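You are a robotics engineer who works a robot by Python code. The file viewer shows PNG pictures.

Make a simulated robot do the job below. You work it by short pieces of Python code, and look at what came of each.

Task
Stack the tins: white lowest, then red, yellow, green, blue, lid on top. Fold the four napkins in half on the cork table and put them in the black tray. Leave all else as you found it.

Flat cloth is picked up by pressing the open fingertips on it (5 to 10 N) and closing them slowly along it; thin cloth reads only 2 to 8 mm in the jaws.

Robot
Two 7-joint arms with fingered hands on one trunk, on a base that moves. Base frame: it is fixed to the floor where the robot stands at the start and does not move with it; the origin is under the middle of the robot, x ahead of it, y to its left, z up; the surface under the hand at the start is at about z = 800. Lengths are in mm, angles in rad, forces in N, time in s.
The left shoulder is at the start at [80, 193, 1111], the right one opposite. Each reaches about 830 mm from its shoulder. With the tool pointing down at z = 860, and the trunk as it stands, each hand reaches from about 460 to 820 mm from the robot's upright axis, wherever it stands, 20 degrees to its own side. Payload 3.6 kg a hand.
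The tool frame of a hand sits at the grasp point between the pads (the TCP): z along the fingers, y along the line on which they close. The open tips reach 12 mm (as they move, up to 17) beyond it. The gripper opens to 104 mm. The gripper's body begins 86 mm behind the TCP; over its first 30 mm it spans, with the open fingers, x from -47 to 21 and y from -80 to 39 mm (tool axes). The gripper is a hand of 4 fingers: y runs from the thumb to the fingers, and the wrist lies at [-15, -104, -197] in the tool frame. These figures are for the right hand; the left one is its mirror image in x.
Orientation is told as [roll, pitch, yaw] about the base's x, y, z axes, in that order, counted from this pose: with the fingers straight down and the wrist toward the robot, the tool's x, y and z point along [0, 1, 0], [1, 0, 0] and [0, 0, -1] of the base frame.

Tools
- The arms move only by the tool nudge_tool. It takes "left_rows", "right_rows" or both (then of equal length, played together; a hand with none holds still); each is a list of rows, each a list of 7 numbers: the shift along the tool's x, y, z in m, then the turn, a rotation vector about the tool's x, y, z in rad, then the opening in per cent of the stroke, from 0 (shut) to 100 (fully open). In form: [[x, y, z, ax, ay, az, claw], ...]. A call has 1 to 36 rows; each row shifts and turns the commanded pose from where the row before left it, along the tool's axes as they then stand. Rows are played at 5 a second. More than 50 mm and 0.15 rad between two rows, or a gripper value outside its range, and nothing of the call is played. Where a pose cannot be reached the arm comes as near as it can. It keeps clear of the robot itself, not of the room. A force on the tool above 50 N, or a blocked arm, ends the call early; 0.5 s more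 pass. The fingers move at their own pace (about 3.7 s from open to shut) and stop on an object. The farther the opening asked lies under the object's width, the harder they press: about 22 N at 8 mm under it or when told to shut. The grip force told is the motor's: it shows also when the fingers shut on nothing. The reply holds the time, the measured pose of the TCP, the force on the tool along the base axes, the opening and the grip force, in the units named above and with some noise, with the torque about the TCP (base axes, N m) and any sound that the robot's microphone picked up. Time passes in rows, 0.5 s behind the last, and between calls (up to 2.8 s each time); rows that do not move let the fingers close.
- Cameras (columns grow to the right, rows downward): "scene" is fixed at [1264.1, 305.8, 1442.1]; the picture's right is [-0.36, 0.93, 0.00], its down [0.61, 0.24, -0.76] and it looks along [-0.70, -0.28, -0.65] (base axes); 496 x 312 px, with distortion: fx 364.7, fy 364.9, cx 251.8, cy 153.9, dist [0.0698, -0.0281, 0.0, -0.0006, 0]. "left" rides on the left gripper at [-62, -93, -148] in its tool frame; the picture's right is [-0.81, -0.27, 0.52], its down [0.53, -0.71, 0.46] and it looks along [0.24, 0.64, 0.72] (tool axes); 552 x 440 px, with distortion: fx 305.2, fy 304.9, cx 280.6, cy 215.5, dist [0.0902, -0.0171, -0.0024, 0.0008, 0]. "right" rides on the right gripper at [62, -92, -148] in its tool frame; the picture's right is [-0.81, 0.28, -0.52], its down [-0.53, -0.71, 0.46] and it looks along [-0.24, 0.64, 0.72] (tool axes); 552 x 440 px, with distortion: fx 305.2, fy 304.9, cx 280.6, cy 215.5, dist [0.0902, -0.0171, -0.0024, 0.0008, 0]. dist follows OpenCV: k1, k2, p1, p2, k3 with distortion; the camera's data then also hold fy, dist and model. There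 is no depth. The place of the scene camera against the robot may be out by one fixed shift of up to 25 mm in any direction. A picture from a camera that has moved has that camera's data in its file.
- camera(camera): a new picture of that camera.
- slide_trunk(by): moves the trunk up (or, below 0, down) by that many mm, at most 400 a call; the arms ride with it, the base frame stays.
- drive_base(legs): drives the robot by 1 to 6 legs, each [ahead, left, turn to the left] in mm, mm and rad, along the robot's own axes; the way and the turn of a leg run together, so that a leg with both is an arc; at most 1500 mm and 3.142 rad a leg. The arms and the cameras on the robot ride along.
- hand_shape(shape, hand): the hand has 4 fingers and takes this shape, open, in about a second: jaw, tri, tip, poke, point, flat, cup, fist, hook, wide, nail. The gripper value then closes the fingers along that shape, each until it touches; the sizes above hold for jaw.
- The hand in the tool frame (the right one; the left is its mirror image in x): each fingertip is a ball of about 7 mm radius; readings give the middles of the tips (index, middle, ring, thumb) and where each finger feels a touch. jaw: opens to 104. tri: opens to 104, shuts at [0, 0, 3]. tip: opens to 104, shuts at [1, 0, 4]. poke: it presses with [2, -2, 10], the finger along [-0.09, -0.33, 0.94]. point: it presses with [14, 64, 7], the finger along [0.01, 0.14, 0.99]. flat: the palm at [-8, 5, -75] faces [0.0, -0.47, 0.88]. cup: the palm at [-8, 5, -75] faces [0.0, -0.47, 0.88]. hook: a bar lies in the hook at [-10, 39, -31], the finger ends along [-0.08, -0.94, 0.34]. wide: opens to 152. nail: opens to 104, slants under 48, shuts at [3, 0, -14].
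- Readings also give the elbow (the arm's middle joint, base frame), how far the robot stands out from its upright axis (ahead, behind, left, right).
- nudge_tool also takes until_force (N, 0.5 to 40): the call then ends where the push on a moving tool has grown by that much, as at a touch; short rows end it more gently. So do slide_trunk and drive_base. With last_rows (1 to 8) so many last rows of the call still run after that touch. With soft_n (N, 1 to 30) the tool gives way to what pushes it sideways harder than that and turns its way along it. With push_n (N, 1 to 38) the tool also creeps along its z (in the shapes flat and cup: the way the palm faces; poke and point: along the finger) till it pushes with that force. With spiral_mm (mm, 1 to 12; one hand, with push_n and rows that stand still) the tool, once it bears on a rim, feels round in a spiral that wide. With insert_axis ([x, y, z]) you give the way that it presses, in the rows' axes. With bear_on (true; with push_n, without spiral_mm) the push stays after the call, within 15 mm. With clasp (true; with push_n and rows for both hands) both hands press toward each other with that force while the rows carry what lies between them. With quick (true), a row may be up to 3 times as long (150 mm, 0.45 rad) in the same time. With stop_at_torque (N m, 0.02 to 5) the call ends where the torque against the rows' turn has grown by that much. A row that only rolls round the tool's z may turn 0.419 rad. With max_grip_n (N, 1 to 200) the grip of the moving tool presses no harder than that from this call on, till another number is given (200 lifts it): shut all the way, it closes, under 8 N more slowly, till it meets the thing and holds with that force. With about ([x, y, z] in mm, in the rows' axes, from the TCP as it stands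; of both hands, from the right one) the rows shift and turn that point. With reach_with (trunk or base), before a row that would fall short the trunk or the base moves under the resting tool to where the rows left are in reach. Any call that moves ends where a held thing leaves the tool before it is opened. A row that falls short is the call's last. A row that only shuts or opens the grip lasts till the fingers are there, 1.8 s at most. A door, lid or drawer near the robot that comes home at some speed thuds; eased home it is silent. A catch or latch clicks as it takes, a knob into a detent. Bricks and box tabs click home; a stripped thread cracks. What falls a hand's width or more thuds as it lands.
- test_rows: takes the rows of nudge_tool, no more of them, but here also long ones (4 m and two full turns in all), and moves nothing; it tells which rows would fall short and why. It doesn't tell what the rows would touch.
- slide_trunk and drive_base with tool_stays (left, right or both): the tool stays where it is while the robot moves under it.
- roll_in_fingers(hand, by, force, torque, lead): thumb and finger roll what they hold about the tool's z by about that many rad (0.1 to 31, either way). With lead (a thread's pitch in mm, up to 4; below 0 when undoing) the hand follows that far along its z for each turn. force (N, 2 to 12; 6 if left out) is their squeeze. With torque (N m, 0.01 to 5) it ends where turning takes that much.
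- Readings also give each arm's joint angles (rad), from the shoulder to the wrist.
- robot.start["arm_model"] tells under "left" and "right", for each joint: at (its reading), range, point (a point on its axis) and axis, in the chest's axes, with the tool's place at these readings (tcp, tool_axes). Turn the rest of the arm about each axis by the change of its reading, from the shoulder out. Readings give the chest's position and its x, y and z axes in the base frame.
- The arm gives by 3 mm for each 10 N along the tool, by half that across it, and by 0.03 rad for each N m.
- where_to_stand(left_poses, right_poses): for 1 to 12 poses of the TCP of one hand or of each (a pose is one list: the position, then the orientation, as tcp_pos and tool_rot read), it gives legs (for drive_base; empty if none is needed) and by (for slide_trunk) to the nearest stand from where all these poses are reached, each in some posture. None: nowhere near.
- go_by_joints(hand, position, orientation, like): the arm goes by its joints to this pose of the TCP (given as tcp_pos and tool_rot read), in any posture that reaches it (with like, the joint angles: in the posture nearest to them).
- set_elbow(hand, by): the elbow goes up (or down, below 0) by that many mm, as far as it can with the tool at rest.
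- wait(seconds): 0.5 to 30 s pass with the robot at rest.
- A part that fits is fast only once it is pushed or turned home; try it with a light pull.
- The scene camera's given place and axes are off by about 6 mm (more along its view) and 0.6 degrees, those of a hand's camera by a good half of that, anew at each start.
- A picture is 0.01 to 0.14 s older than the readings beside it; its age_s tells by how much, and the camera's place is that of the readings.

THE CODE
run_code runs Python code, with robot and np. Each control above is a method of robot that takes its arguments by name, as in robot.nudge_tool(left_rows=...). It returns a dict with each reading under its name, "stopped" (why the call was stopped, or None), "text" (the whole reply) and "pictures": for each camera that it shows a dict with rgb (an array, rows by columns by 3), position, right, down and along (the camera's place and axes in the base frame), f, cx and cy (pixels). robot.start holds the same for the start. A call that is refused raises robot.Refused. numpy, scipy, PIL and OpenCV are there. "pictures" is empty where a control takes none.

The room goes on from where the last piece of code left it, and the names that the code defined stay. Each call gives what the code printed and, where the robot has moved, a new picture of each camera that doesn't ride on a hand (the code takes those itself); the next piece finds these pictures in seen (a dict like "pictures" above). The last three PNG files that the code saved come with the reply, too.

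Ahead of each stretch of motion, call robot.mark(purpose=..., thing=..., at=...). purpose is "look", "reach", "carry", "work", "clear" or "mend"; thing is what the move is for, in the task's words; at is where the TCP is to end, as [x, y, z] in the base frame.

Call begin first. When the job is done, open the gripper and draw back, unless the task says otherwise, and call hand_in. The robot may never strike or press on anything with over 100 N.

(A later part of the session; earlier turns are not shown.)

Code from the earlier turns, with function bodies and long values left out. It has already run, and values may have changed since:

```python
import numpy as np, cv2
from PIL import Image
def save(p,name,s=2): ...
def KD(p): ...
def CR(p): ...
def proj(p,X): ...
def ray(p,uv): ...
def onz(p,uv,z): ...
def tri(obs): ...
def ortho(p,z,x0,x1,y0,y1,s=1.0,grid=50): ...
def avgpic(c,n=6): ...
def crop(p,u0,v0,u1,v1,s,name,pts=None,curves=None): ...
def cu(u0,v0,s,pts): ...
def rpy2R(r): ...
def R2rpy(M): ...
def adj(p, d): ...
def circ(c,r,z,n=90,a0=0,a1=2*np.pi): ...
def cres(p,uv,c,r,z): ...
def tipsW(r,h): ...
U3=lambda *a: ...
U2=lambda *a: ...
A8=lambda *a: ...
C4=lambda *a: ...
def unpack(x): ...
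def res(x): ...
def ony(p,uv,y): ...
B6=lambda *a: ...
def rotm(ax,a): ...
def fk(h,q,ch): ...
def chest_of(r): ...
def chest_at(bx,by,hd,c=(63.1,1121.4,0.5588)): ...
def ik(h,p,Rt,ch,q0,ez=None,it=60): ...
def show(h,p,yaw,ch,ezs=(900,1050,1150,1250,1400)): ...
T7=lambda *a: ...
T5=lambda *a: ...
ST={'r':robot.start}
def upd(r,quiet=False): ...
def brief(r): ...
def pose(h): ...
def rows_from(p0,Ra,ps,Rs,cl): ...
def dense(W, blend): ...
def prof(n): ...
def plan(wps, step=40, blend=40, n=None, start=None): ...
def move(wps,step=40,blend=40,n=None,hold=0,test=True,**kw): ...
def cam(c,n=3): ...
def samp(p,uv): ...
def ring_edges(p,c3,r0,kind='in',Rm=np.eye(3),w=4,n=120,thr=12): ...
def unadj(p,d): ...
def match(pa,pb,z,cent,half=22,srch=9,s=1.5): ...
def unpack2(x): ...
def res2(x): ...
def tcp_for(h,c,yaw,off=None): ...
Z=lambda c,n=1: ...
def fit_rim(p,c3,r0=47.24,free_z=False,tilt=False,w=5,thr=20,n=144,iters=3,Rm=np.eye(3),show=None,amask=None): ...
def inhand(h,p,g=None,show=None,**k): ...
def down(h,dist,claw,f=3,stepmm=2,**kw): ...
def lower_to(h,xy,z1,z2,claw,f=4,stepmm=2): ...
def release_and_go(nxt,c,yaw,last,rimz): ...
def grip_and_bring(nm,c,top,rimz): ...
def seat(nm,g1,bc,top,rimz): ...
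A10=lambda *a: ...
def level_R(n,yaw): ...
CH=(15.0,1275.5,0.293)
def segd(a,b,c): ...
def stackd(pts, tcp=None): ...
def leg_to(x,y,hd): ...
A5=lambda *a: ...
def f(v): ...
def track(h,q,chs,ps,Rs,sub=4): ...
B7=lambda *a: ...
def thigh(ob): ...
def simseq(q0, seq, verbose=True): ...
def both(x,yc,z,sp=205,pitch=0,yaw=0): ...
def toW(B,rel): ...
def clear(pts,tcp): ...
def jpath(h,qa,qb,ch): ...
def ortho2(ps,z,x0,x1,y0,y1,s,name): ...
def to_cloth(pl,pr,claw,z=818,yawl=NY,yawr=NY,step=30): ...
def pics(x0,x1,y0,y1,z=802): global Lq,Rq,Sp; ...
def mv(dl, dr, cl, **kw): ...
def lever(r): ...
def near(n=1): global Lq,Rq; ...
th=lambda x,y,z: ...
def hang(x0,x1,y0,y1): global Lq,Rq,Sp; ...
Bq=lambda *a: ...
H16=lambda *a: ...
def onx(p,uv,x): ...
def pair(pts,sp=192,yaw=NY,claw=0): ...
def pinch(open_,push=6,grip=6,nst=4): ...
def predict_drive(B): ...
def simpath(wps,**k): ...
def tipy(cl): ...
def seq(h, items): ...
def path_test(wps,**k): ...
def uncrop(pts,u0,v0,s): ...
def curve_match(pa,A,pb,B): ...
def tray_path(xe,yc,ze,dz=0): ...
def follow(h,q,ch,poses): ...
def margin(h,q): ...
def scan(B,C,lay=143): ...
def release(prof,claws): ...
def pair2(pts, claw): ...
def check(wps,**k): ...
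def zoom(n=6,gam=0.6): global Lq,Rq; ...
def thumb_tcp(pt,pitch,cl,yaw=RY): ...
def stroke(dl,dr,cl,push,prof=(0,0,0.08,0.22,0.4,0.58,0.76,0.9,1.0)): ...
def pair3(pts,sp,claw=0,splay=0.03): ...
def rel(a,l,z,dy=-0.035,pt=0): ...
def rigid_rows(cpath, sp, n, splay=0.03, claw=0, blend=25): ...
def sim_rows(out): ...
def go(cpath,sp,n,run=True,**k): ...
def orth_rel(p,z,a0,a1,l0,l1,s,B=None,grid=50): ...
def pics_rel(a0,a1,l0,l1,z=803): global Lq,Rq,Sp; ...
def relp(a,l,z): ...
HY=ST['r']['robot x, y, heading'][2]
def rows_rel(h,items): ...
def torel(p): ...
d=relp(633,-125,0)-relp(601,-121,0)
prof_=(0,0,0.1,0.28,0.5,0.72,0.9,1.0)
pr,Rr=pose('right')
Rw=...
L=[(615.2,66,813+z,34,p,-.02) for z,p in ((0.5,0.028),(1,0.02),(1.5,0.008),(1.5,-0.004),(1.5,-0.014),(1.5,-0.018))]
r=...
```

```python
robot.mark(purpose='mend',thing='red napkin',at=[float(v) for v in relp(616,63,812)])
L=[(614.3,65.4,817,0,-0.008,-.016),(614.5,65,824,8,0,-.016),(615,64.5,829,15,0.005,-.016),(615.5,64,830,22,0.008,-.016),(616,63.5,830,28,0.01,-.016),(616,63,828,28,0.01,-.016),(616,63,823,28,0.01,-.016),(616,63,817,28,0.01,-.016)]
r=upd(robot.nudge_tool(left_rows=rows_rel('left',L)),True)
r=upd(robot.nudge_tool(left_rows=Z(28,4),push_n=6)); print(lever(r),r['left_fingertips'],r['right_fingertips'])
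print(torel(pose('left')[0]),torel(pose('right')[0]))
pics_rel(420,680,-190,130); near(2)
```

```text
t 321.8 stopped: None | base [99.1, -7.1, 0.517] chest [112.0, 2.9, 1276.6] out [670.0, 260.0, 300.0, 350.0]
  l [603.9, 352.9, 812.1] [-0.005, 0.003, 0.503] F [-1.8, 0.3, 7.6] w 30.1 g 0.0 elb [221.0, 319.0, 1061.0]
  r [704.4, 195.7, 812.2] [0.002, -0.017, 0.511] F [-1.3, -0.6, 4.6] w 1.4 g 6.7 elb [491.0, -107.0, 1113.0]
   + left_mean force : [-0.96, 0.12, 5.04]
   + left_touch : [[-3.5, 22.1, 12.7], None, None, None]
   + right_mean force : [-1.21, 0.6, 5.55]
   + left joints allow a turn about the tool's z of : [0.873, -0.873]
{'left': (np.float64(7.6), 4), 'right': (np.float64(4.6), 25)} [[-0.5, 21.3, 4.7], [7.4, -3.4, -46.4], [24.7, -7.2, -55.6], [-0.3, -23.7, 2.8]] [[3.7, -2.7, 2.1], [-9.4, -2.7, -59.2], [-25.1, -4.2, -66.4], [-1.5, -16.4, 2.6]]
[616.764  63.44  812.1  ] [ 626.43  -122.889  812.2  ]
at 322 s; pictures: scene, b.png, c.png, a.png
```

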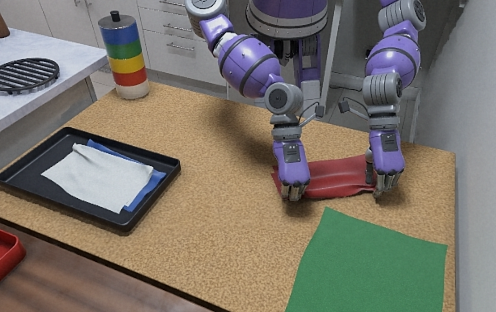

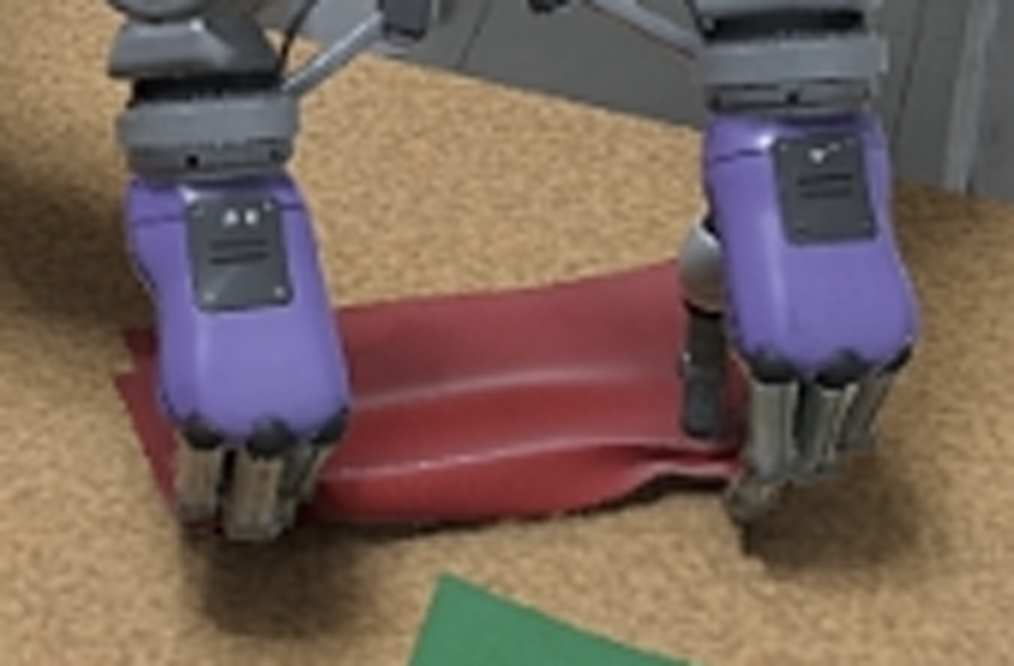

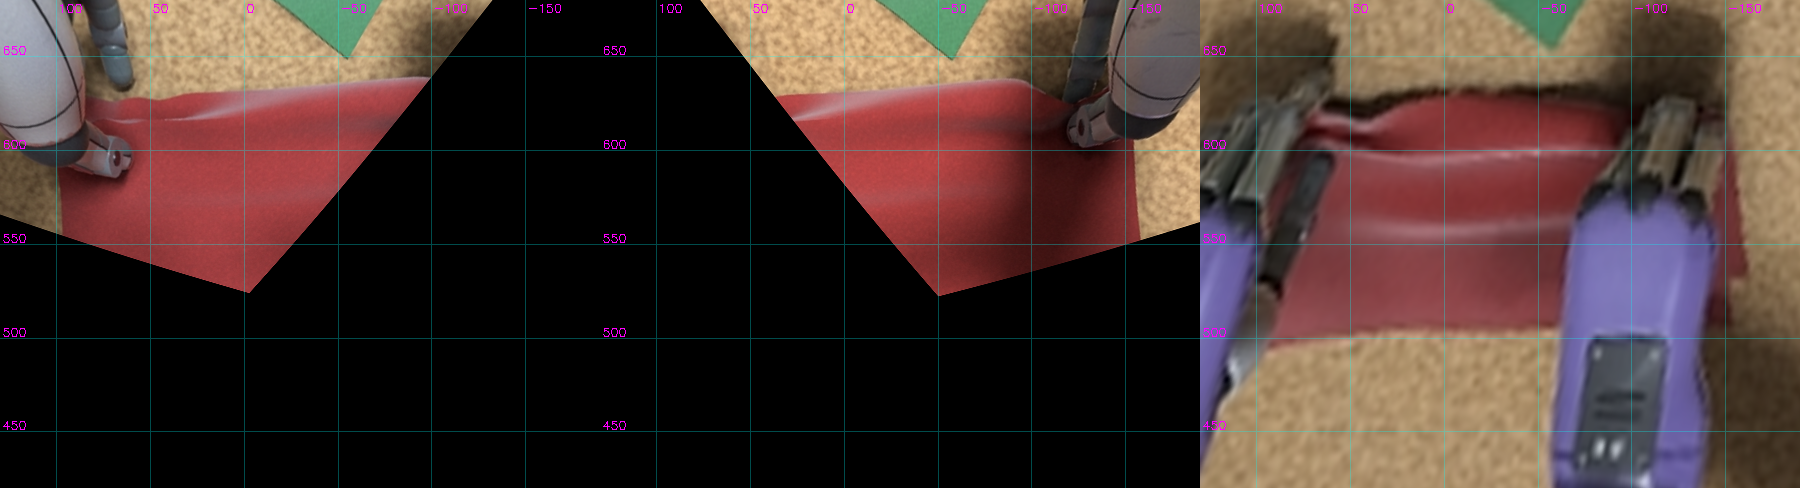

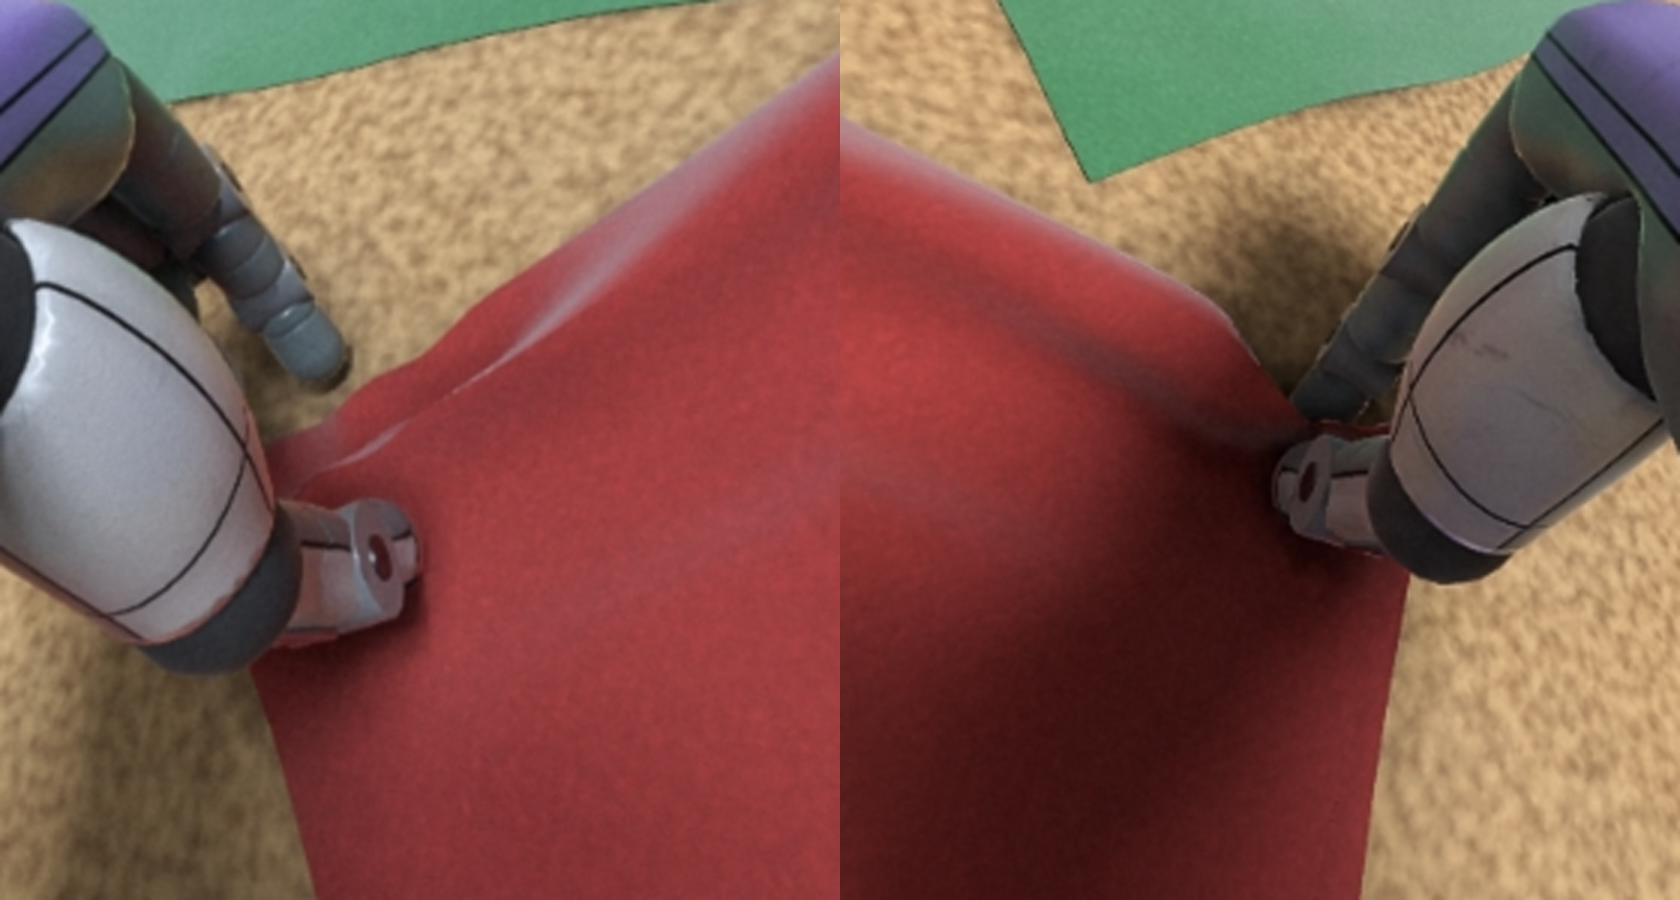

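```python
r=upd(robot.nudge_tool(left_rows=[[0,0,0,0.006,0,0,28]]+Z(0,5),right_rows=[[0,0,0,0.012,0,0,0]]+Z(0,5),push_n=5,max_grip_n=6.5)); print(lever(r),r['left_fingertips'],r['right_fingertips'])
print(torel(pose('left')[0]),torel(pose('right')[0]))
pics_rel(420,680,-190,130); zoom(4,0.55)
```

```text
t 324.6 stopped: None | base [99.1, -7.2, 0.517] chest [112.3, 2.7, 1276.6] out [670.0, 260.0, 300.0, 350.0]
  l [605.4, 352.5, 814.7] [-0.005, 0.009, 0.501] F [1.1, 0.1, 7.4] w 0.0 g 6.8 elb [223.0, 319.0, 1063.1]
  r [704.9, 195.9, 812.0] [0.004, -0.009, 0.511] F [-0.2, -0.3, 5.5] w 0.3 g 6.8 elb [491.0, -106.0, 1113.0]
   + left_mean force : [1.55, 0.54, 5.79]
   + right_mean force : [-0.87, -0.18, 5.15]
   + left joints allow a turn about the tool's z of : [0.873, -0.873]
   + right joints allow a turn about the tool's z of : [0.873, -0.349]
{'left': (np.float64(7.4), -5), 'right': (np.float64(5.5), 30)} [[-1.0, 7.1, 4.6], [8.2, -2.8, -54.5], [24.3, -6.6, -61.8], [-0.2, -6.8, 3.6]] [[3.7, -2.7, 2.1], [-9.4, -2.7, -59.2], [-25.1, -4.2, -66.4], [-1.5, -16.4, 2.6]]
[617.92   62.438 814.7  ] [ 627.013 -122.875  812.   ]
at 325 s; pictures: scene, b.png, c.png, a.png
```

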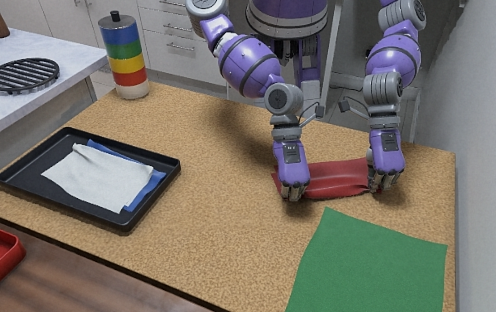

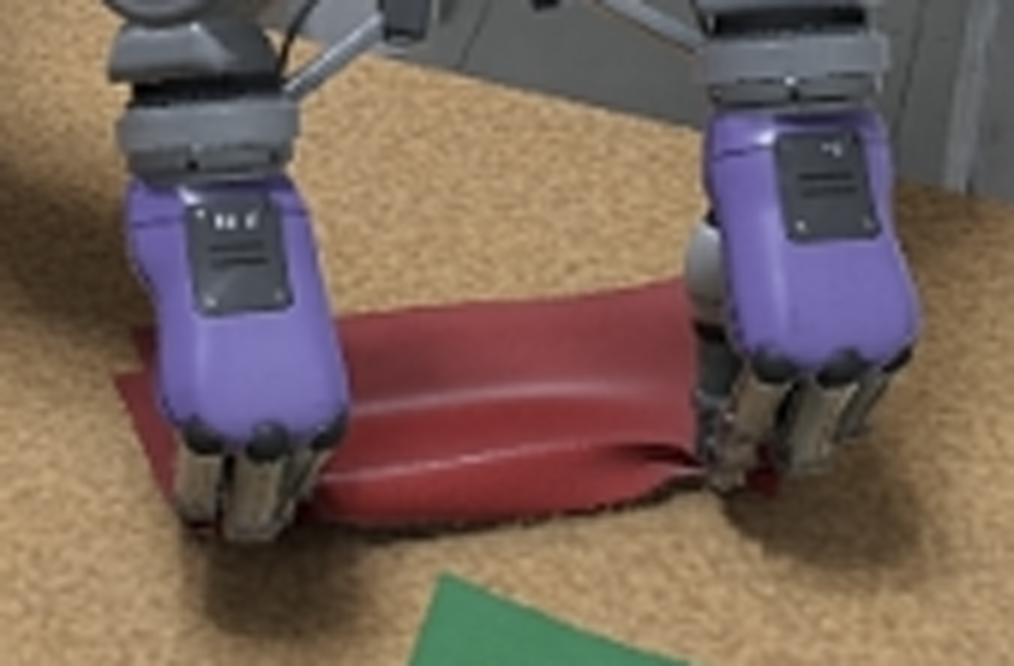

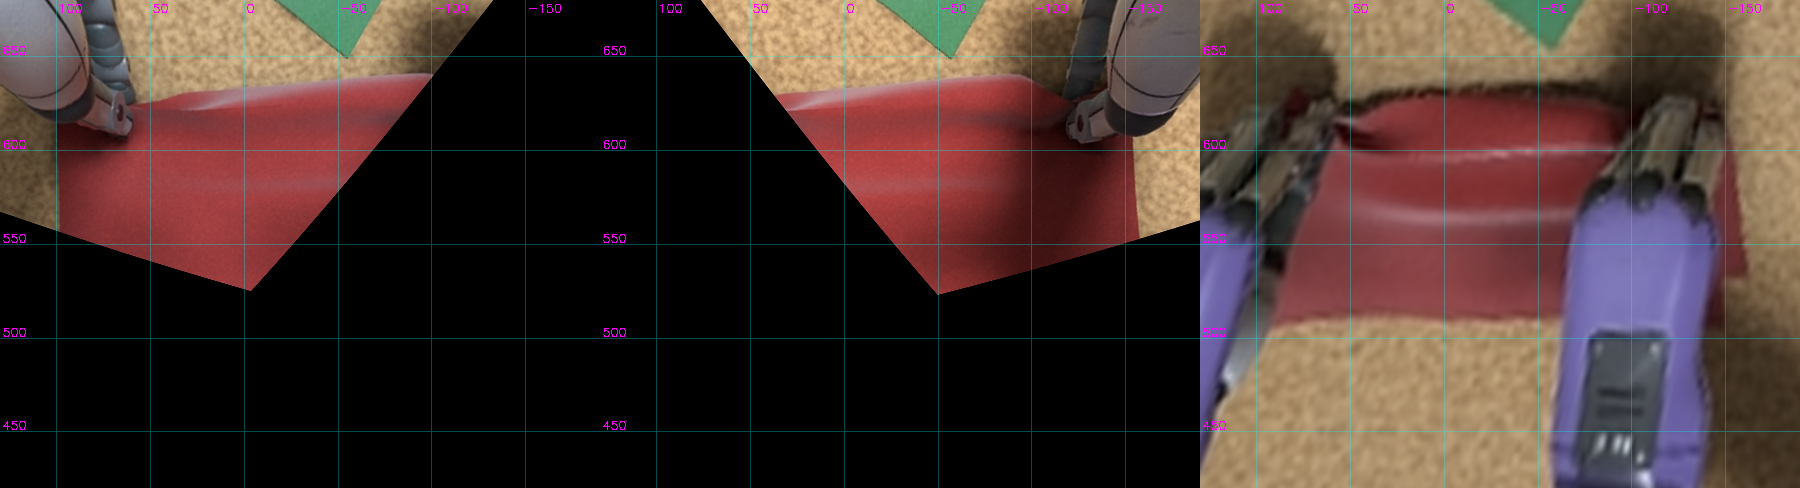

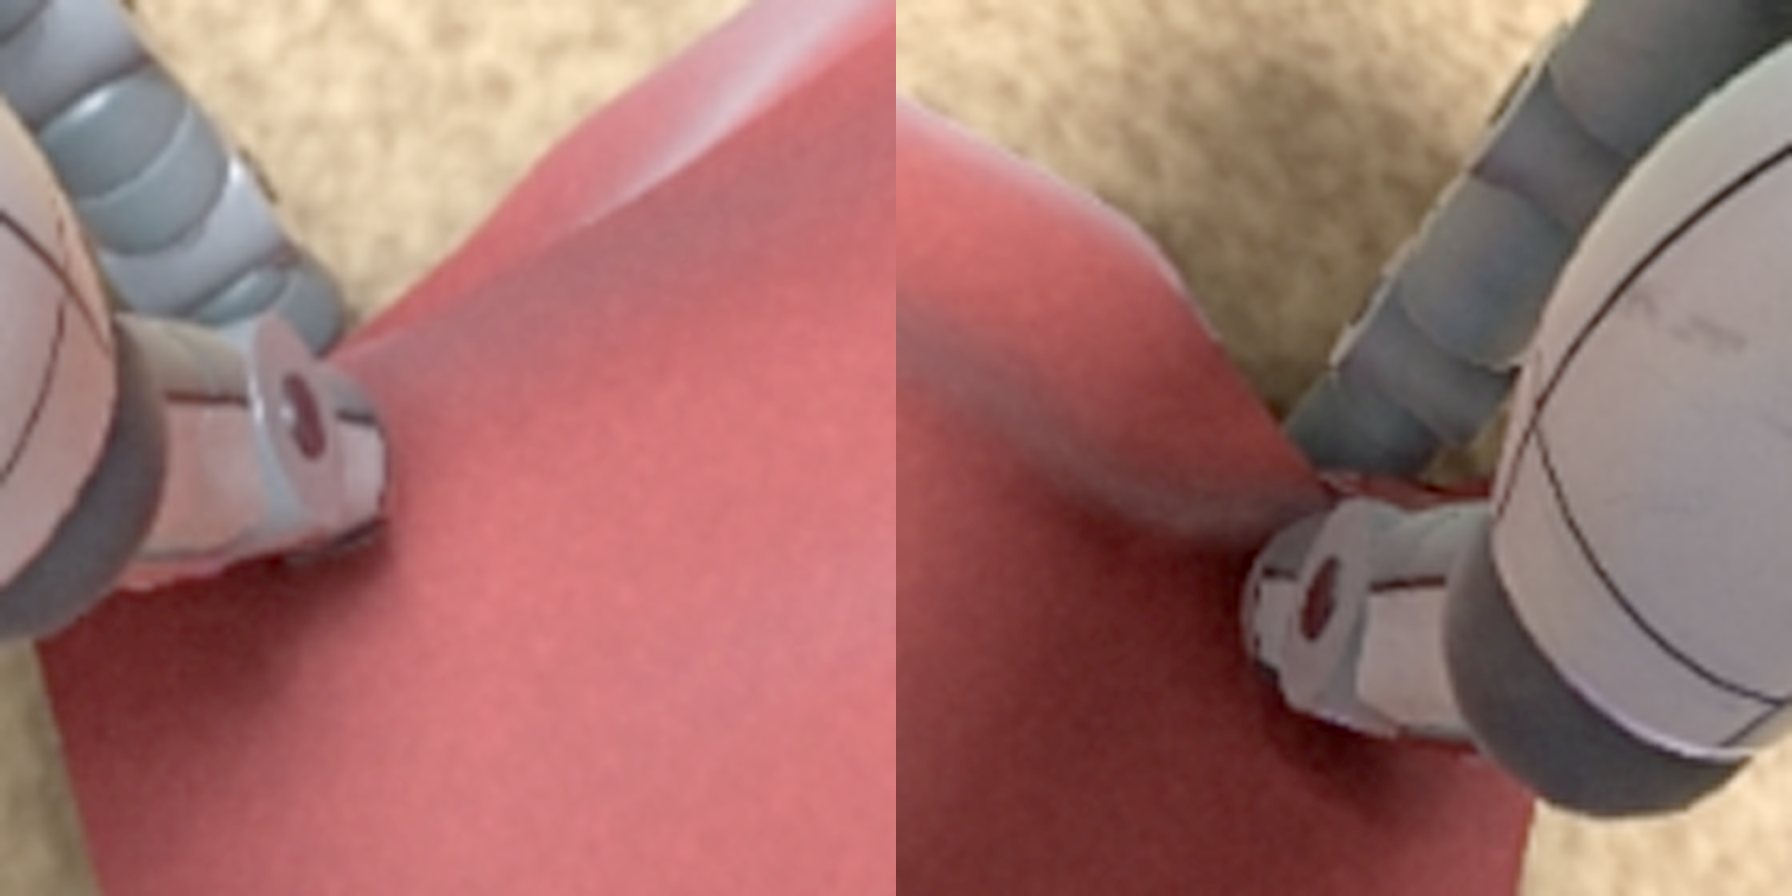

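```python
r=upd(robot.nudge_tool(left_rows=Z(0,1),right_rows=Z(0,1),max_grip_n=9),True); print(r['left_fingertips'],r['right_fingertips'])
cp=[rel(621,-30,832,0.03),rel(590,-35,900,0.01),rel(575,-60,965,-0.02),rel(585,-110,982)]
robot.mark(purpose='carry',thing='red napkin',at=[float(v) for v in relp(588,-18,982)])
r=go(cp,184,14,splay=0.0); print(r['left_fingertips'],r['right_fingertips'])
hang(520,760,20,360)
predict_drive((290,-143,0))
```

```text
[[-5.9, 4.1, 5.0], [8.4, -2.2, -59.8], [24.4, -5.5, -65.9], [-1.8, -8.0, 3.9]] [[3.8, -1.8, 2.1], [-9.4, -2.7, -59.2], [-25.1, -4.2, -66.4], [-1.3, -16.2, 2.4]]
left end [620. 267. 982.] elbow [ 256.  317. 1098.] stack clearance 574 elbow ymax 346 err 0.0
right end [705. 104. 982.] elbow [ 518. -229. 1191.] stack clearance 146 elbow ymax -111 err 0.0
max step 18 every row is in reach
t 328.7 stopped: None | base [99.1, -7.2, 0.517] chest [113.3, 3.4, 1276.4] out [630.0, 260.0, 280.0, 470.0]
  l [619.1, 267.2, 977.3] [0.009, 0.005, 0.478] F [-0.1, 0.4, -0.1] w 0.0 g 3.0 elb [256.0, 316.0, 1095.0]
  r [705.4, 103.5, 979.8] [-0.003, 0.003, 0.483] F [0.3, -0.2, -0.1] w 3.8 g 8.4 elb [518.0, -228.0, 1187.0]
   + left joints allow a turn about the tool's z of : [1.571, -1.222]
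   + right joints allow a turn about the tool's z of : [2.094, -1.745]
[[-2.6, 3.3, 4.1], [8.2, -3.6, -52.7], [24.3, -7.3, -61.3], [1.7, -5.9, 2.6]] [[3.8, -1.8, 2.1], [-9.4, -2.7, -59.2], [-25.1, -4.2, -66.4], [-1.6, -15.0, 1.7]]
left end [ 874. -163.  973.] elbow [ 582.   59. 1093.] stack clearance 344 ymax 313
right end [ 868. -348.  975.] elbow [ 542. -544. 1184.] stack clearance 78 ymax 40
at 329 s; pictures: scene, a.png, b.png
```

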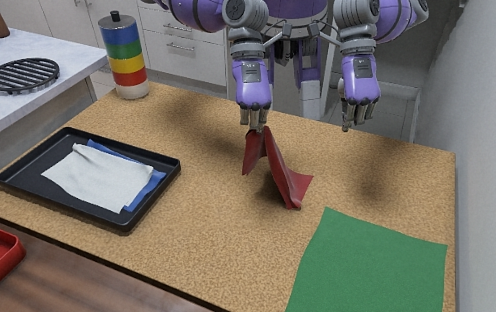

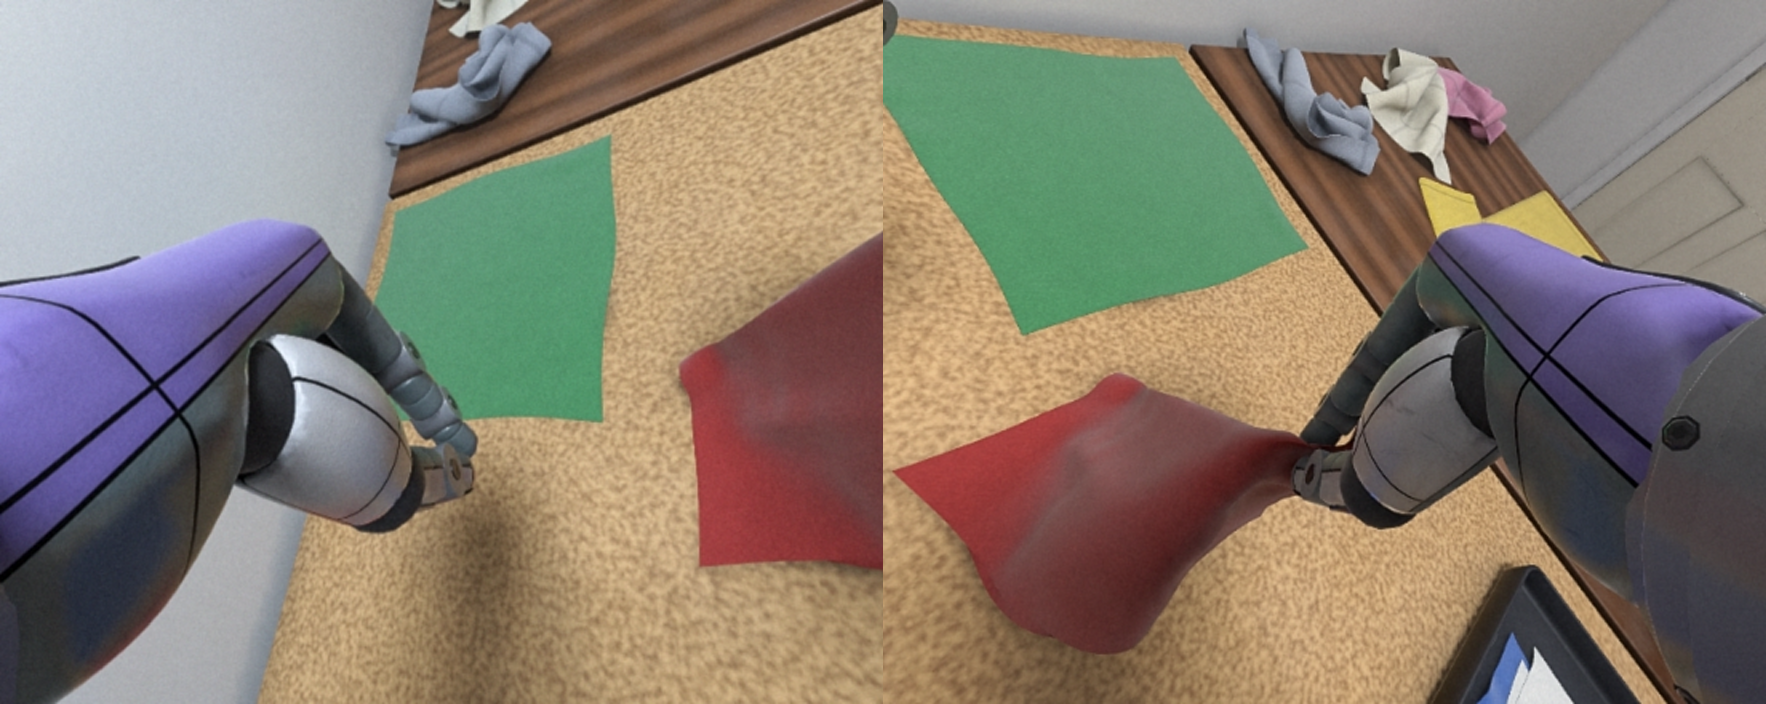

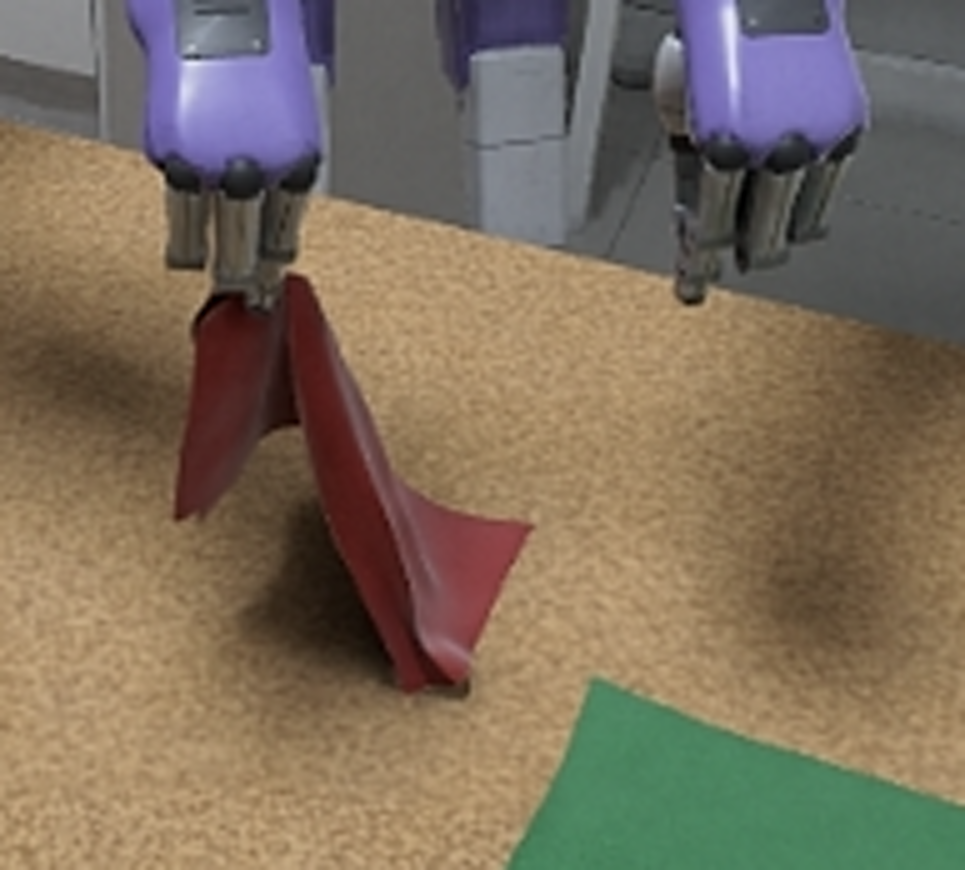

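```python
Lq=cam('left',4);Rq=cam('right',4);Sp=cam('scene',12)
def gam(name,g=0.65):
    im=np.array(Image.open(name)).astype(float)/255; Image.fromarray((255*np.clip(im**g*1.1-0.05,0,1)).astype(np.uint8)).save(name)
crop(Sp,225,115,325,220,11,'a.png'); gam('a.png')
crop(Rq,0,210,300,440,4,'b.png'); gam('b.png')
crop(Lq,400,130,552,380,4,'c.png'); gam('c.png')
```

```text
at 329 s; pictures: a.png, b.png, c.png
```

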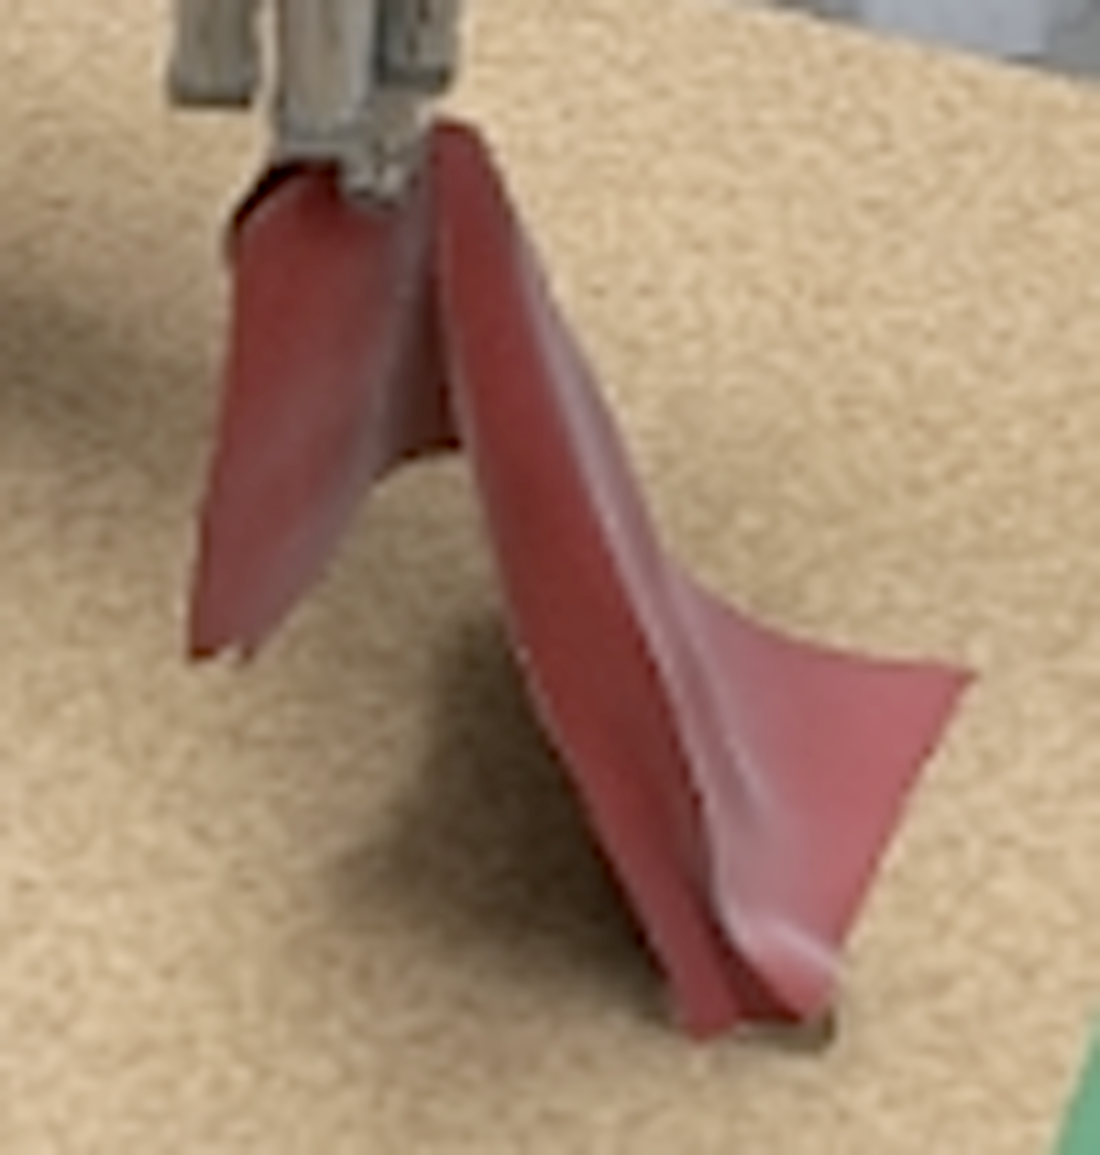

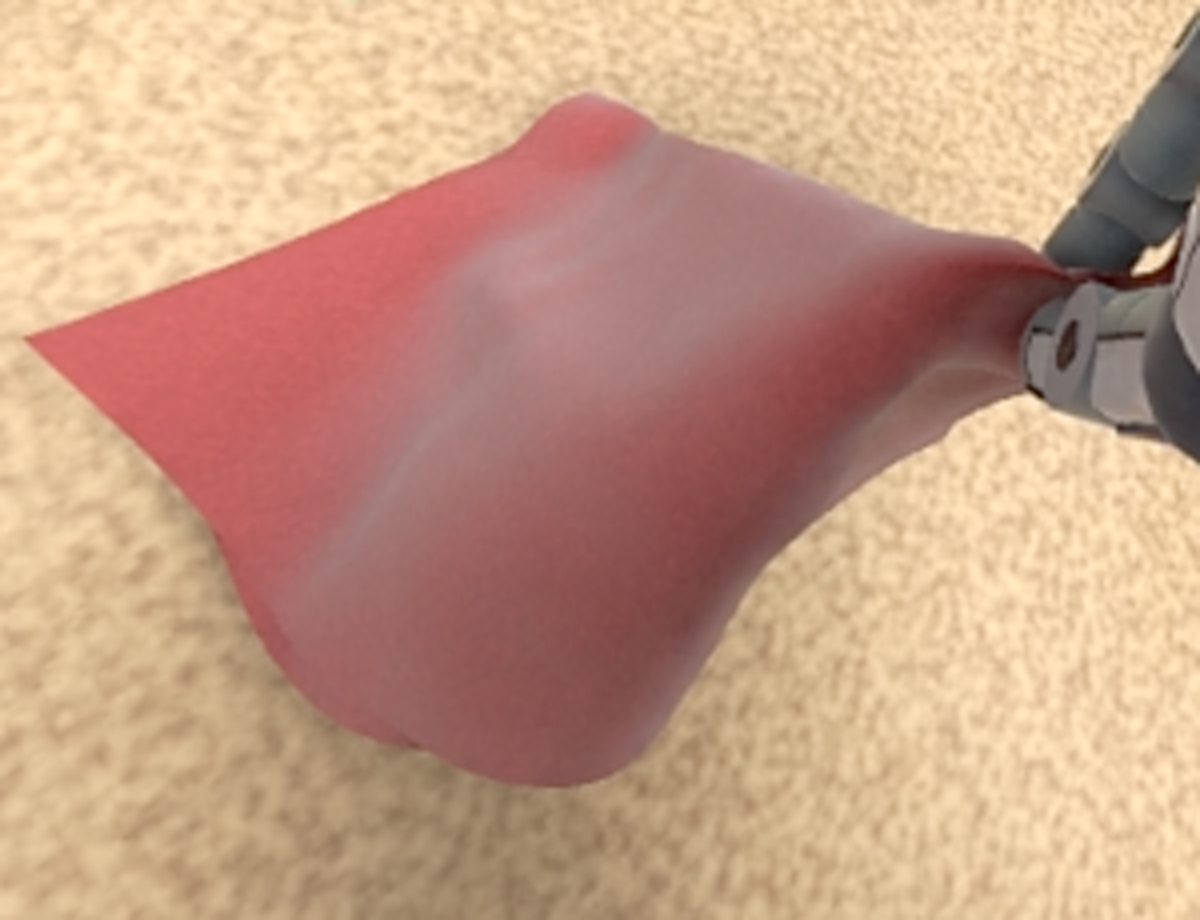

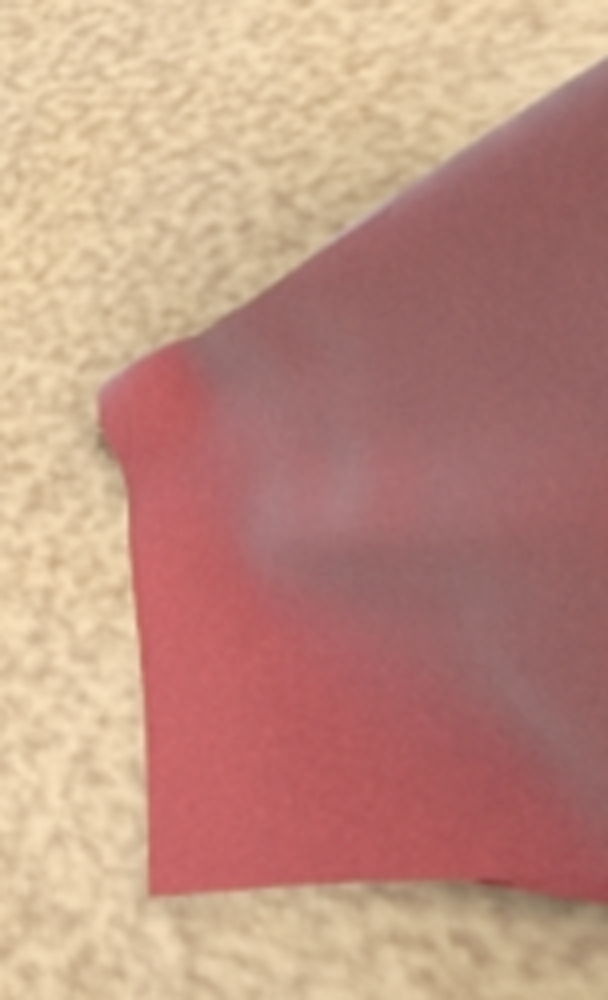

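```python
U=lambda q,u0,v0,s:uncrop([q],u0,v0,s)[0]
A,e=tri([(Sp,U((975,675),225,115,11)),(Rq,U((25,338),0,210,4)),(Lq,U((152,893),400,130,4))]); print('hem left',A.round(),torel(A).round(),e)
Bc,e=tri([(Sp,U((835,965),225,115,11)),(Rq,U((585,95),0,210,4)),(Lq,U((100,405),400,130,4))]); print('crease left',Bc.round(),torel(Bc).round(),e)
for q in [(700,1035),(800,1018)]: X=onz(Sp,U(q,225,115,11),803); print(q,torel(X).round())
print('right',torel(pose('right')[0]).round(),'left',torel(pose('left')[0]).round())
for z in (850,860,870): print(torel(onz(Sp,U((200,655),225,115,11),z)).round())
for q in [(220,540),(330,715),(560,785),(640,750)]: print(q,[torel(onz(Rq,U(q,0,210,4),z)).round() for z in (803,830,860)])
```

```text
hem left [608. 217. 800.] [554. -57. 800.] [array([ 0.4, -0. ]), array([ 1.2, -0.2]), array([1. , 0.5])]
crease left [718. 213. 816.] [ 647. -115.  816.] [array([-0.3,  0.1]), array([-2.5, -0.6]), array([ 1.2, -1.5])]
(700, 1035) [ 650. -142.  803.]
(800, 1018) [ 648. -121.  803.]
right [ 582. -203.  980.] left [588. -18. 977.]
[ 574. -235.  850.]
[ 585. -236.  860.]
[ 595. -237.  870.]
(220, 540) [array([ 531., -109.,  803.]), array([ 528., -112.,  830.]), array([ 524., -114.,  860.])]
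(330, 715) [array([ 511., -146.,  803.]), array([ 509., -145.,  830.]), array([ 507., -144.,  860.])]
(560, 785) [array([ 512., -194.,  803.]), array([ 510., -189.,  830.]), array([ 508., -184.,  860.])]
(640, 750) [array([ 522., -206.,  803.]), array([ 519., -201.,  830.]), array([ 516., -194.,  860.])]
at 329 s; pictures: none, as the robot has not moved
```

```python
rp=[0,0,HY-0.035]
wa={'right':[(relp(540,-215,962),rp,0),(relp(508,-238,934),rp,0),(relp(530,-262,908),rp,0),(relp(590,-312,858),rp,0),(relp(640,-340,820),rp,0)]}
rows,tr=plan(wa,step=15,blend=15); print(len(rows['right_rows']),robot.test_rows(**rows)['text']); simpath(wa,step=15,blend=15)
robot.mark(purpose='mend',thing='red napkin',at=[float(v) for v in relp(640,-340,820)])
r=move(wa,step=15,blend=15)
pics_rel(440,720,-400,-20)
```

```text
22 every row is in reach
right fingertips at the last pose, as now bent (base frame): [[821.0, 16.0, 818.0], [827.0, 5.0, 879.0], [832.0, -10.0, 886.0], [812.0, 6.0, 818.0]]
right end elbow [ 507. -176. 1136.] stack clearance 90 elbow ymax -176 err 0.0
t 334.2 stopped: None | base [99.1, -7.2, 0.517] chest [113.3, 3.3, 1276.5] out [680.0, 260.0, 280.0, 440.0]
  l [619.0, 267.2, 977.0] [0.007, 0.005, 0.478] F [-0.2, 0.0, 0.0] w 0.0 g 2.5 elb [256.0, 316.0, 1095.0]
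  r [824.3, 15.1, 820.6] [-0.002, -0.007, 0.484] F [0.3, -0.1, 0.0] w 3.8 g 8.9 elb [507.0, -176.0, 1136.0]
   + right joints allow a turn about the tool's z of : [0.0, 0.0]
at 334 s; pictures: scene, a.png, b.png, c.png
```

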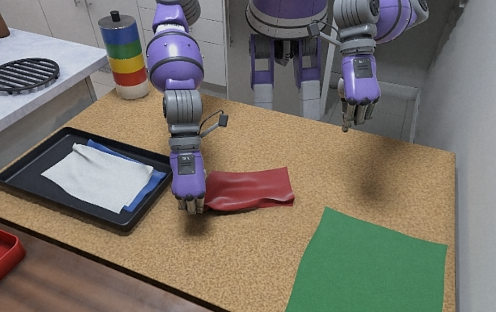

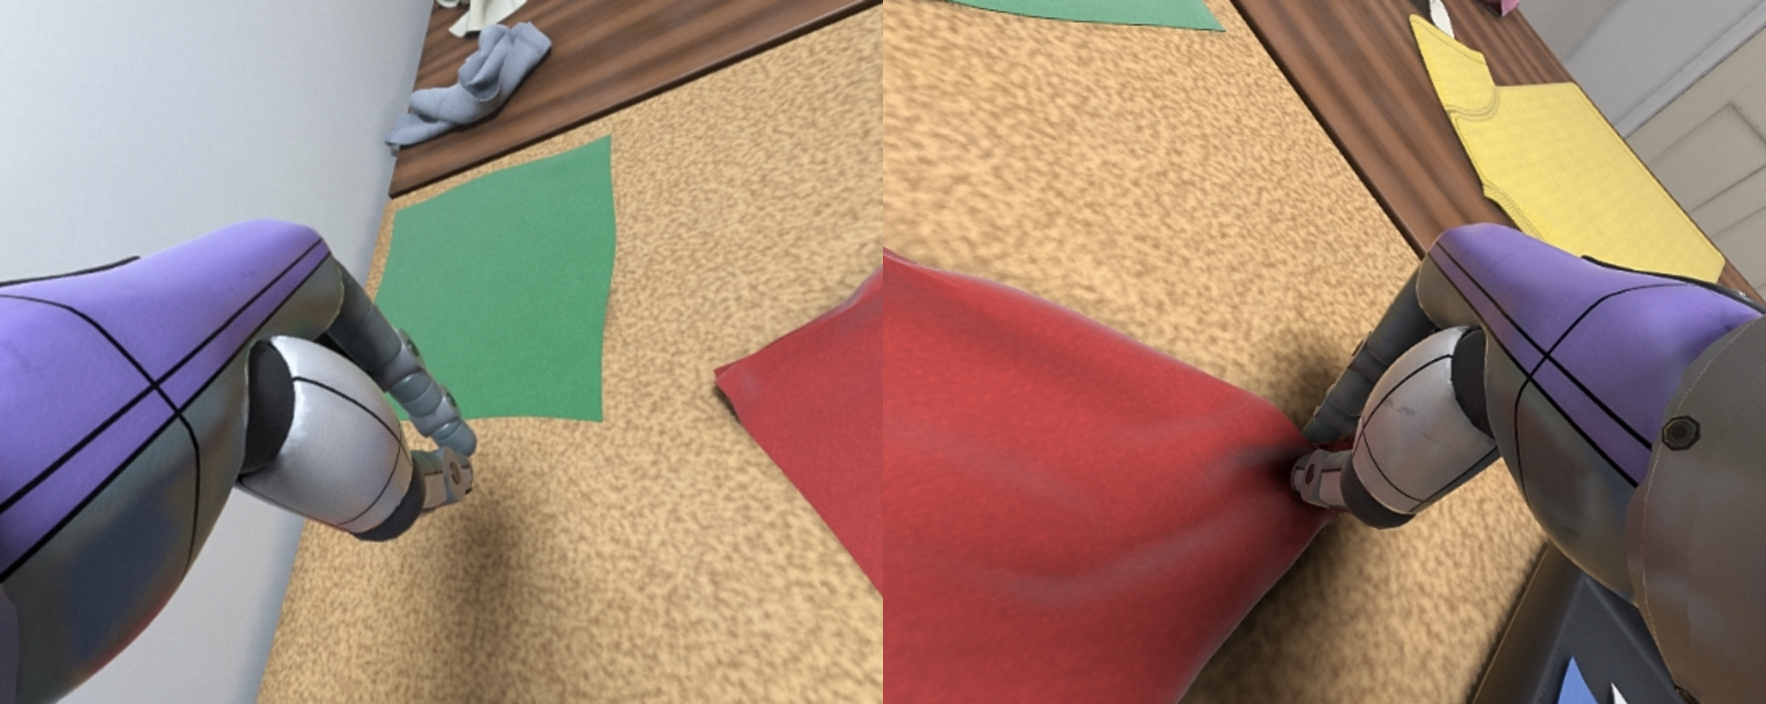

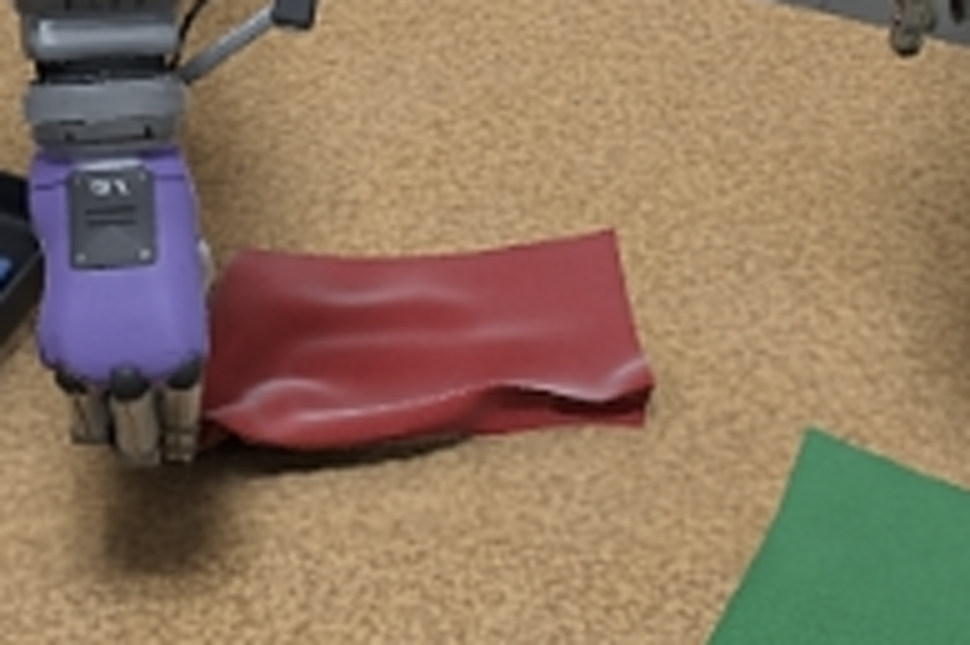

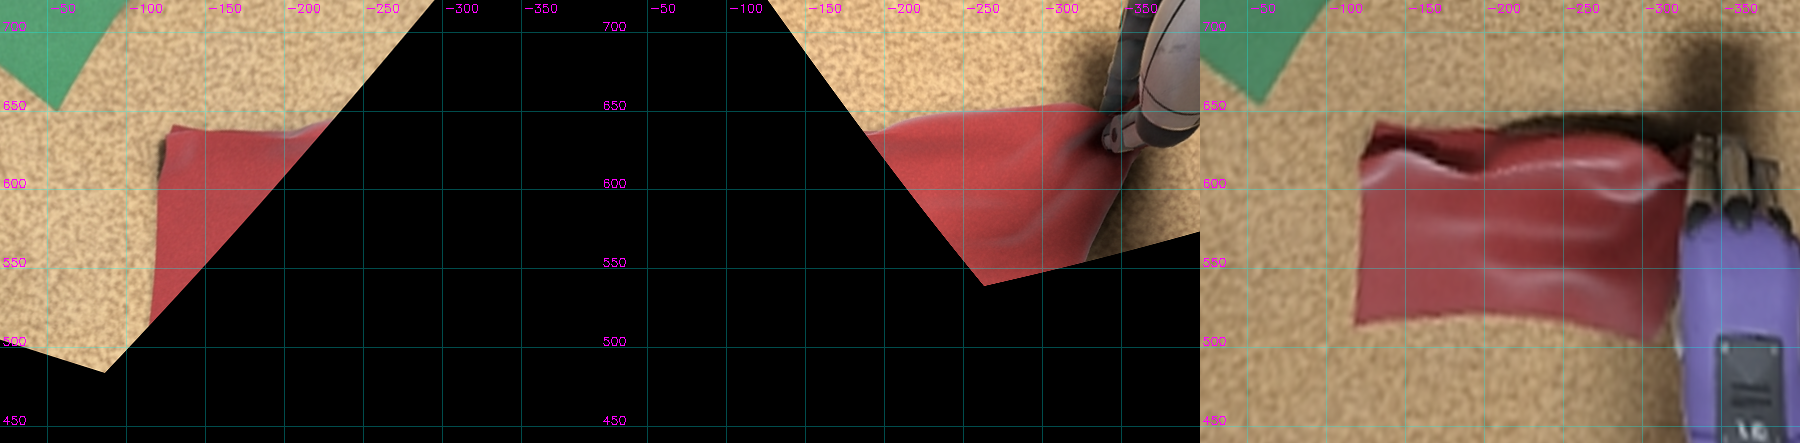

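```python
r=ST['r']; B0=np.array(r['robot x, y, heading']); pr,Rr=pose('right')
PL=relp(630,-153,813); print(PL, R2rpy(Rr))
for B in [(290,-143,0),(235,-60,0.33)]:
    for dz in (0,60):
        q=np.array(r['right_joint angles']); cm=1e9; em=0
        for i,t in enumerate(np.linspace(0,1,21)):
            ch=chest_at(*(B0+(np.array(B)-B0)*t),CH); q,e,pts=ik('right',pr,Rr,ch,q,it=25); cm=min(cm,clear(pts,pr)); em=max(em,e)
        if dz: q,e,pts=ik('right',pr,Rr,ch,q,ez=pts[3][2]+dz,it=200)
        print(B,dz,'right elbow',pts[3].round(),'clr path %.0f end %.0f err %.1f'%(cm,clear(pts,pr),em),margin('right',q))
    o=follow('left',np.array(r['left_joint angles']),ch,[(PL+[0,0,40],[0,0,HY]),(PL,[0,0,HY])]); print('  left elbow',o[-1][2][3].round(),'err %.1f'%o[-1][1],margin('left',o[-1][0]))
    predict_drive(B)
```

```text
[722.387 171.189 813.   ] [-0.002 -0.007  0.484]
(290, -143, 0) 0 right elbow [ 586. -276. 1108.] clr path 93 end 93 err 0.0 (0.3, 1)
(290, -143, 0) 60 right elbow [ 610. -259. 1168.] clr path 93 end 144 err 0.0 (0.23, 1)
  left elbow [ 376.  274. 1057.] err 0.0 (0.65, 3)
left end [ 873. -163.  972.] elbow [ 582.   59. 1092.] stack clearance 344 ymax 313
right end [ 926. -483.  815.] elbow [ 558. -493. 1133.] stack clearance 40 ymax -50
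(235, -60, 0.33) 0 right elbow [ 597. -281. 1114.] clr path 100 end 100 err 0.0 (0.93, 1)
(235, -60, 0.33) 60 right elbow [ 626. -264. 1174.] clr path 100 end 161 err 0.0 (0.63, 2)
  left elbow [ 359.  249. 1023.] err 0.0 (0.67, 1)
left end [793. 110. 972.] elbow [ 446.  226. 1092.] stack clearance 486 ymax 313
right end [ 947. -175.  815.] elbow [ 602. -304. 1133.] stack clearance 101 ymax -50
at 334 s; pictures: none, as the robot has not moved
```

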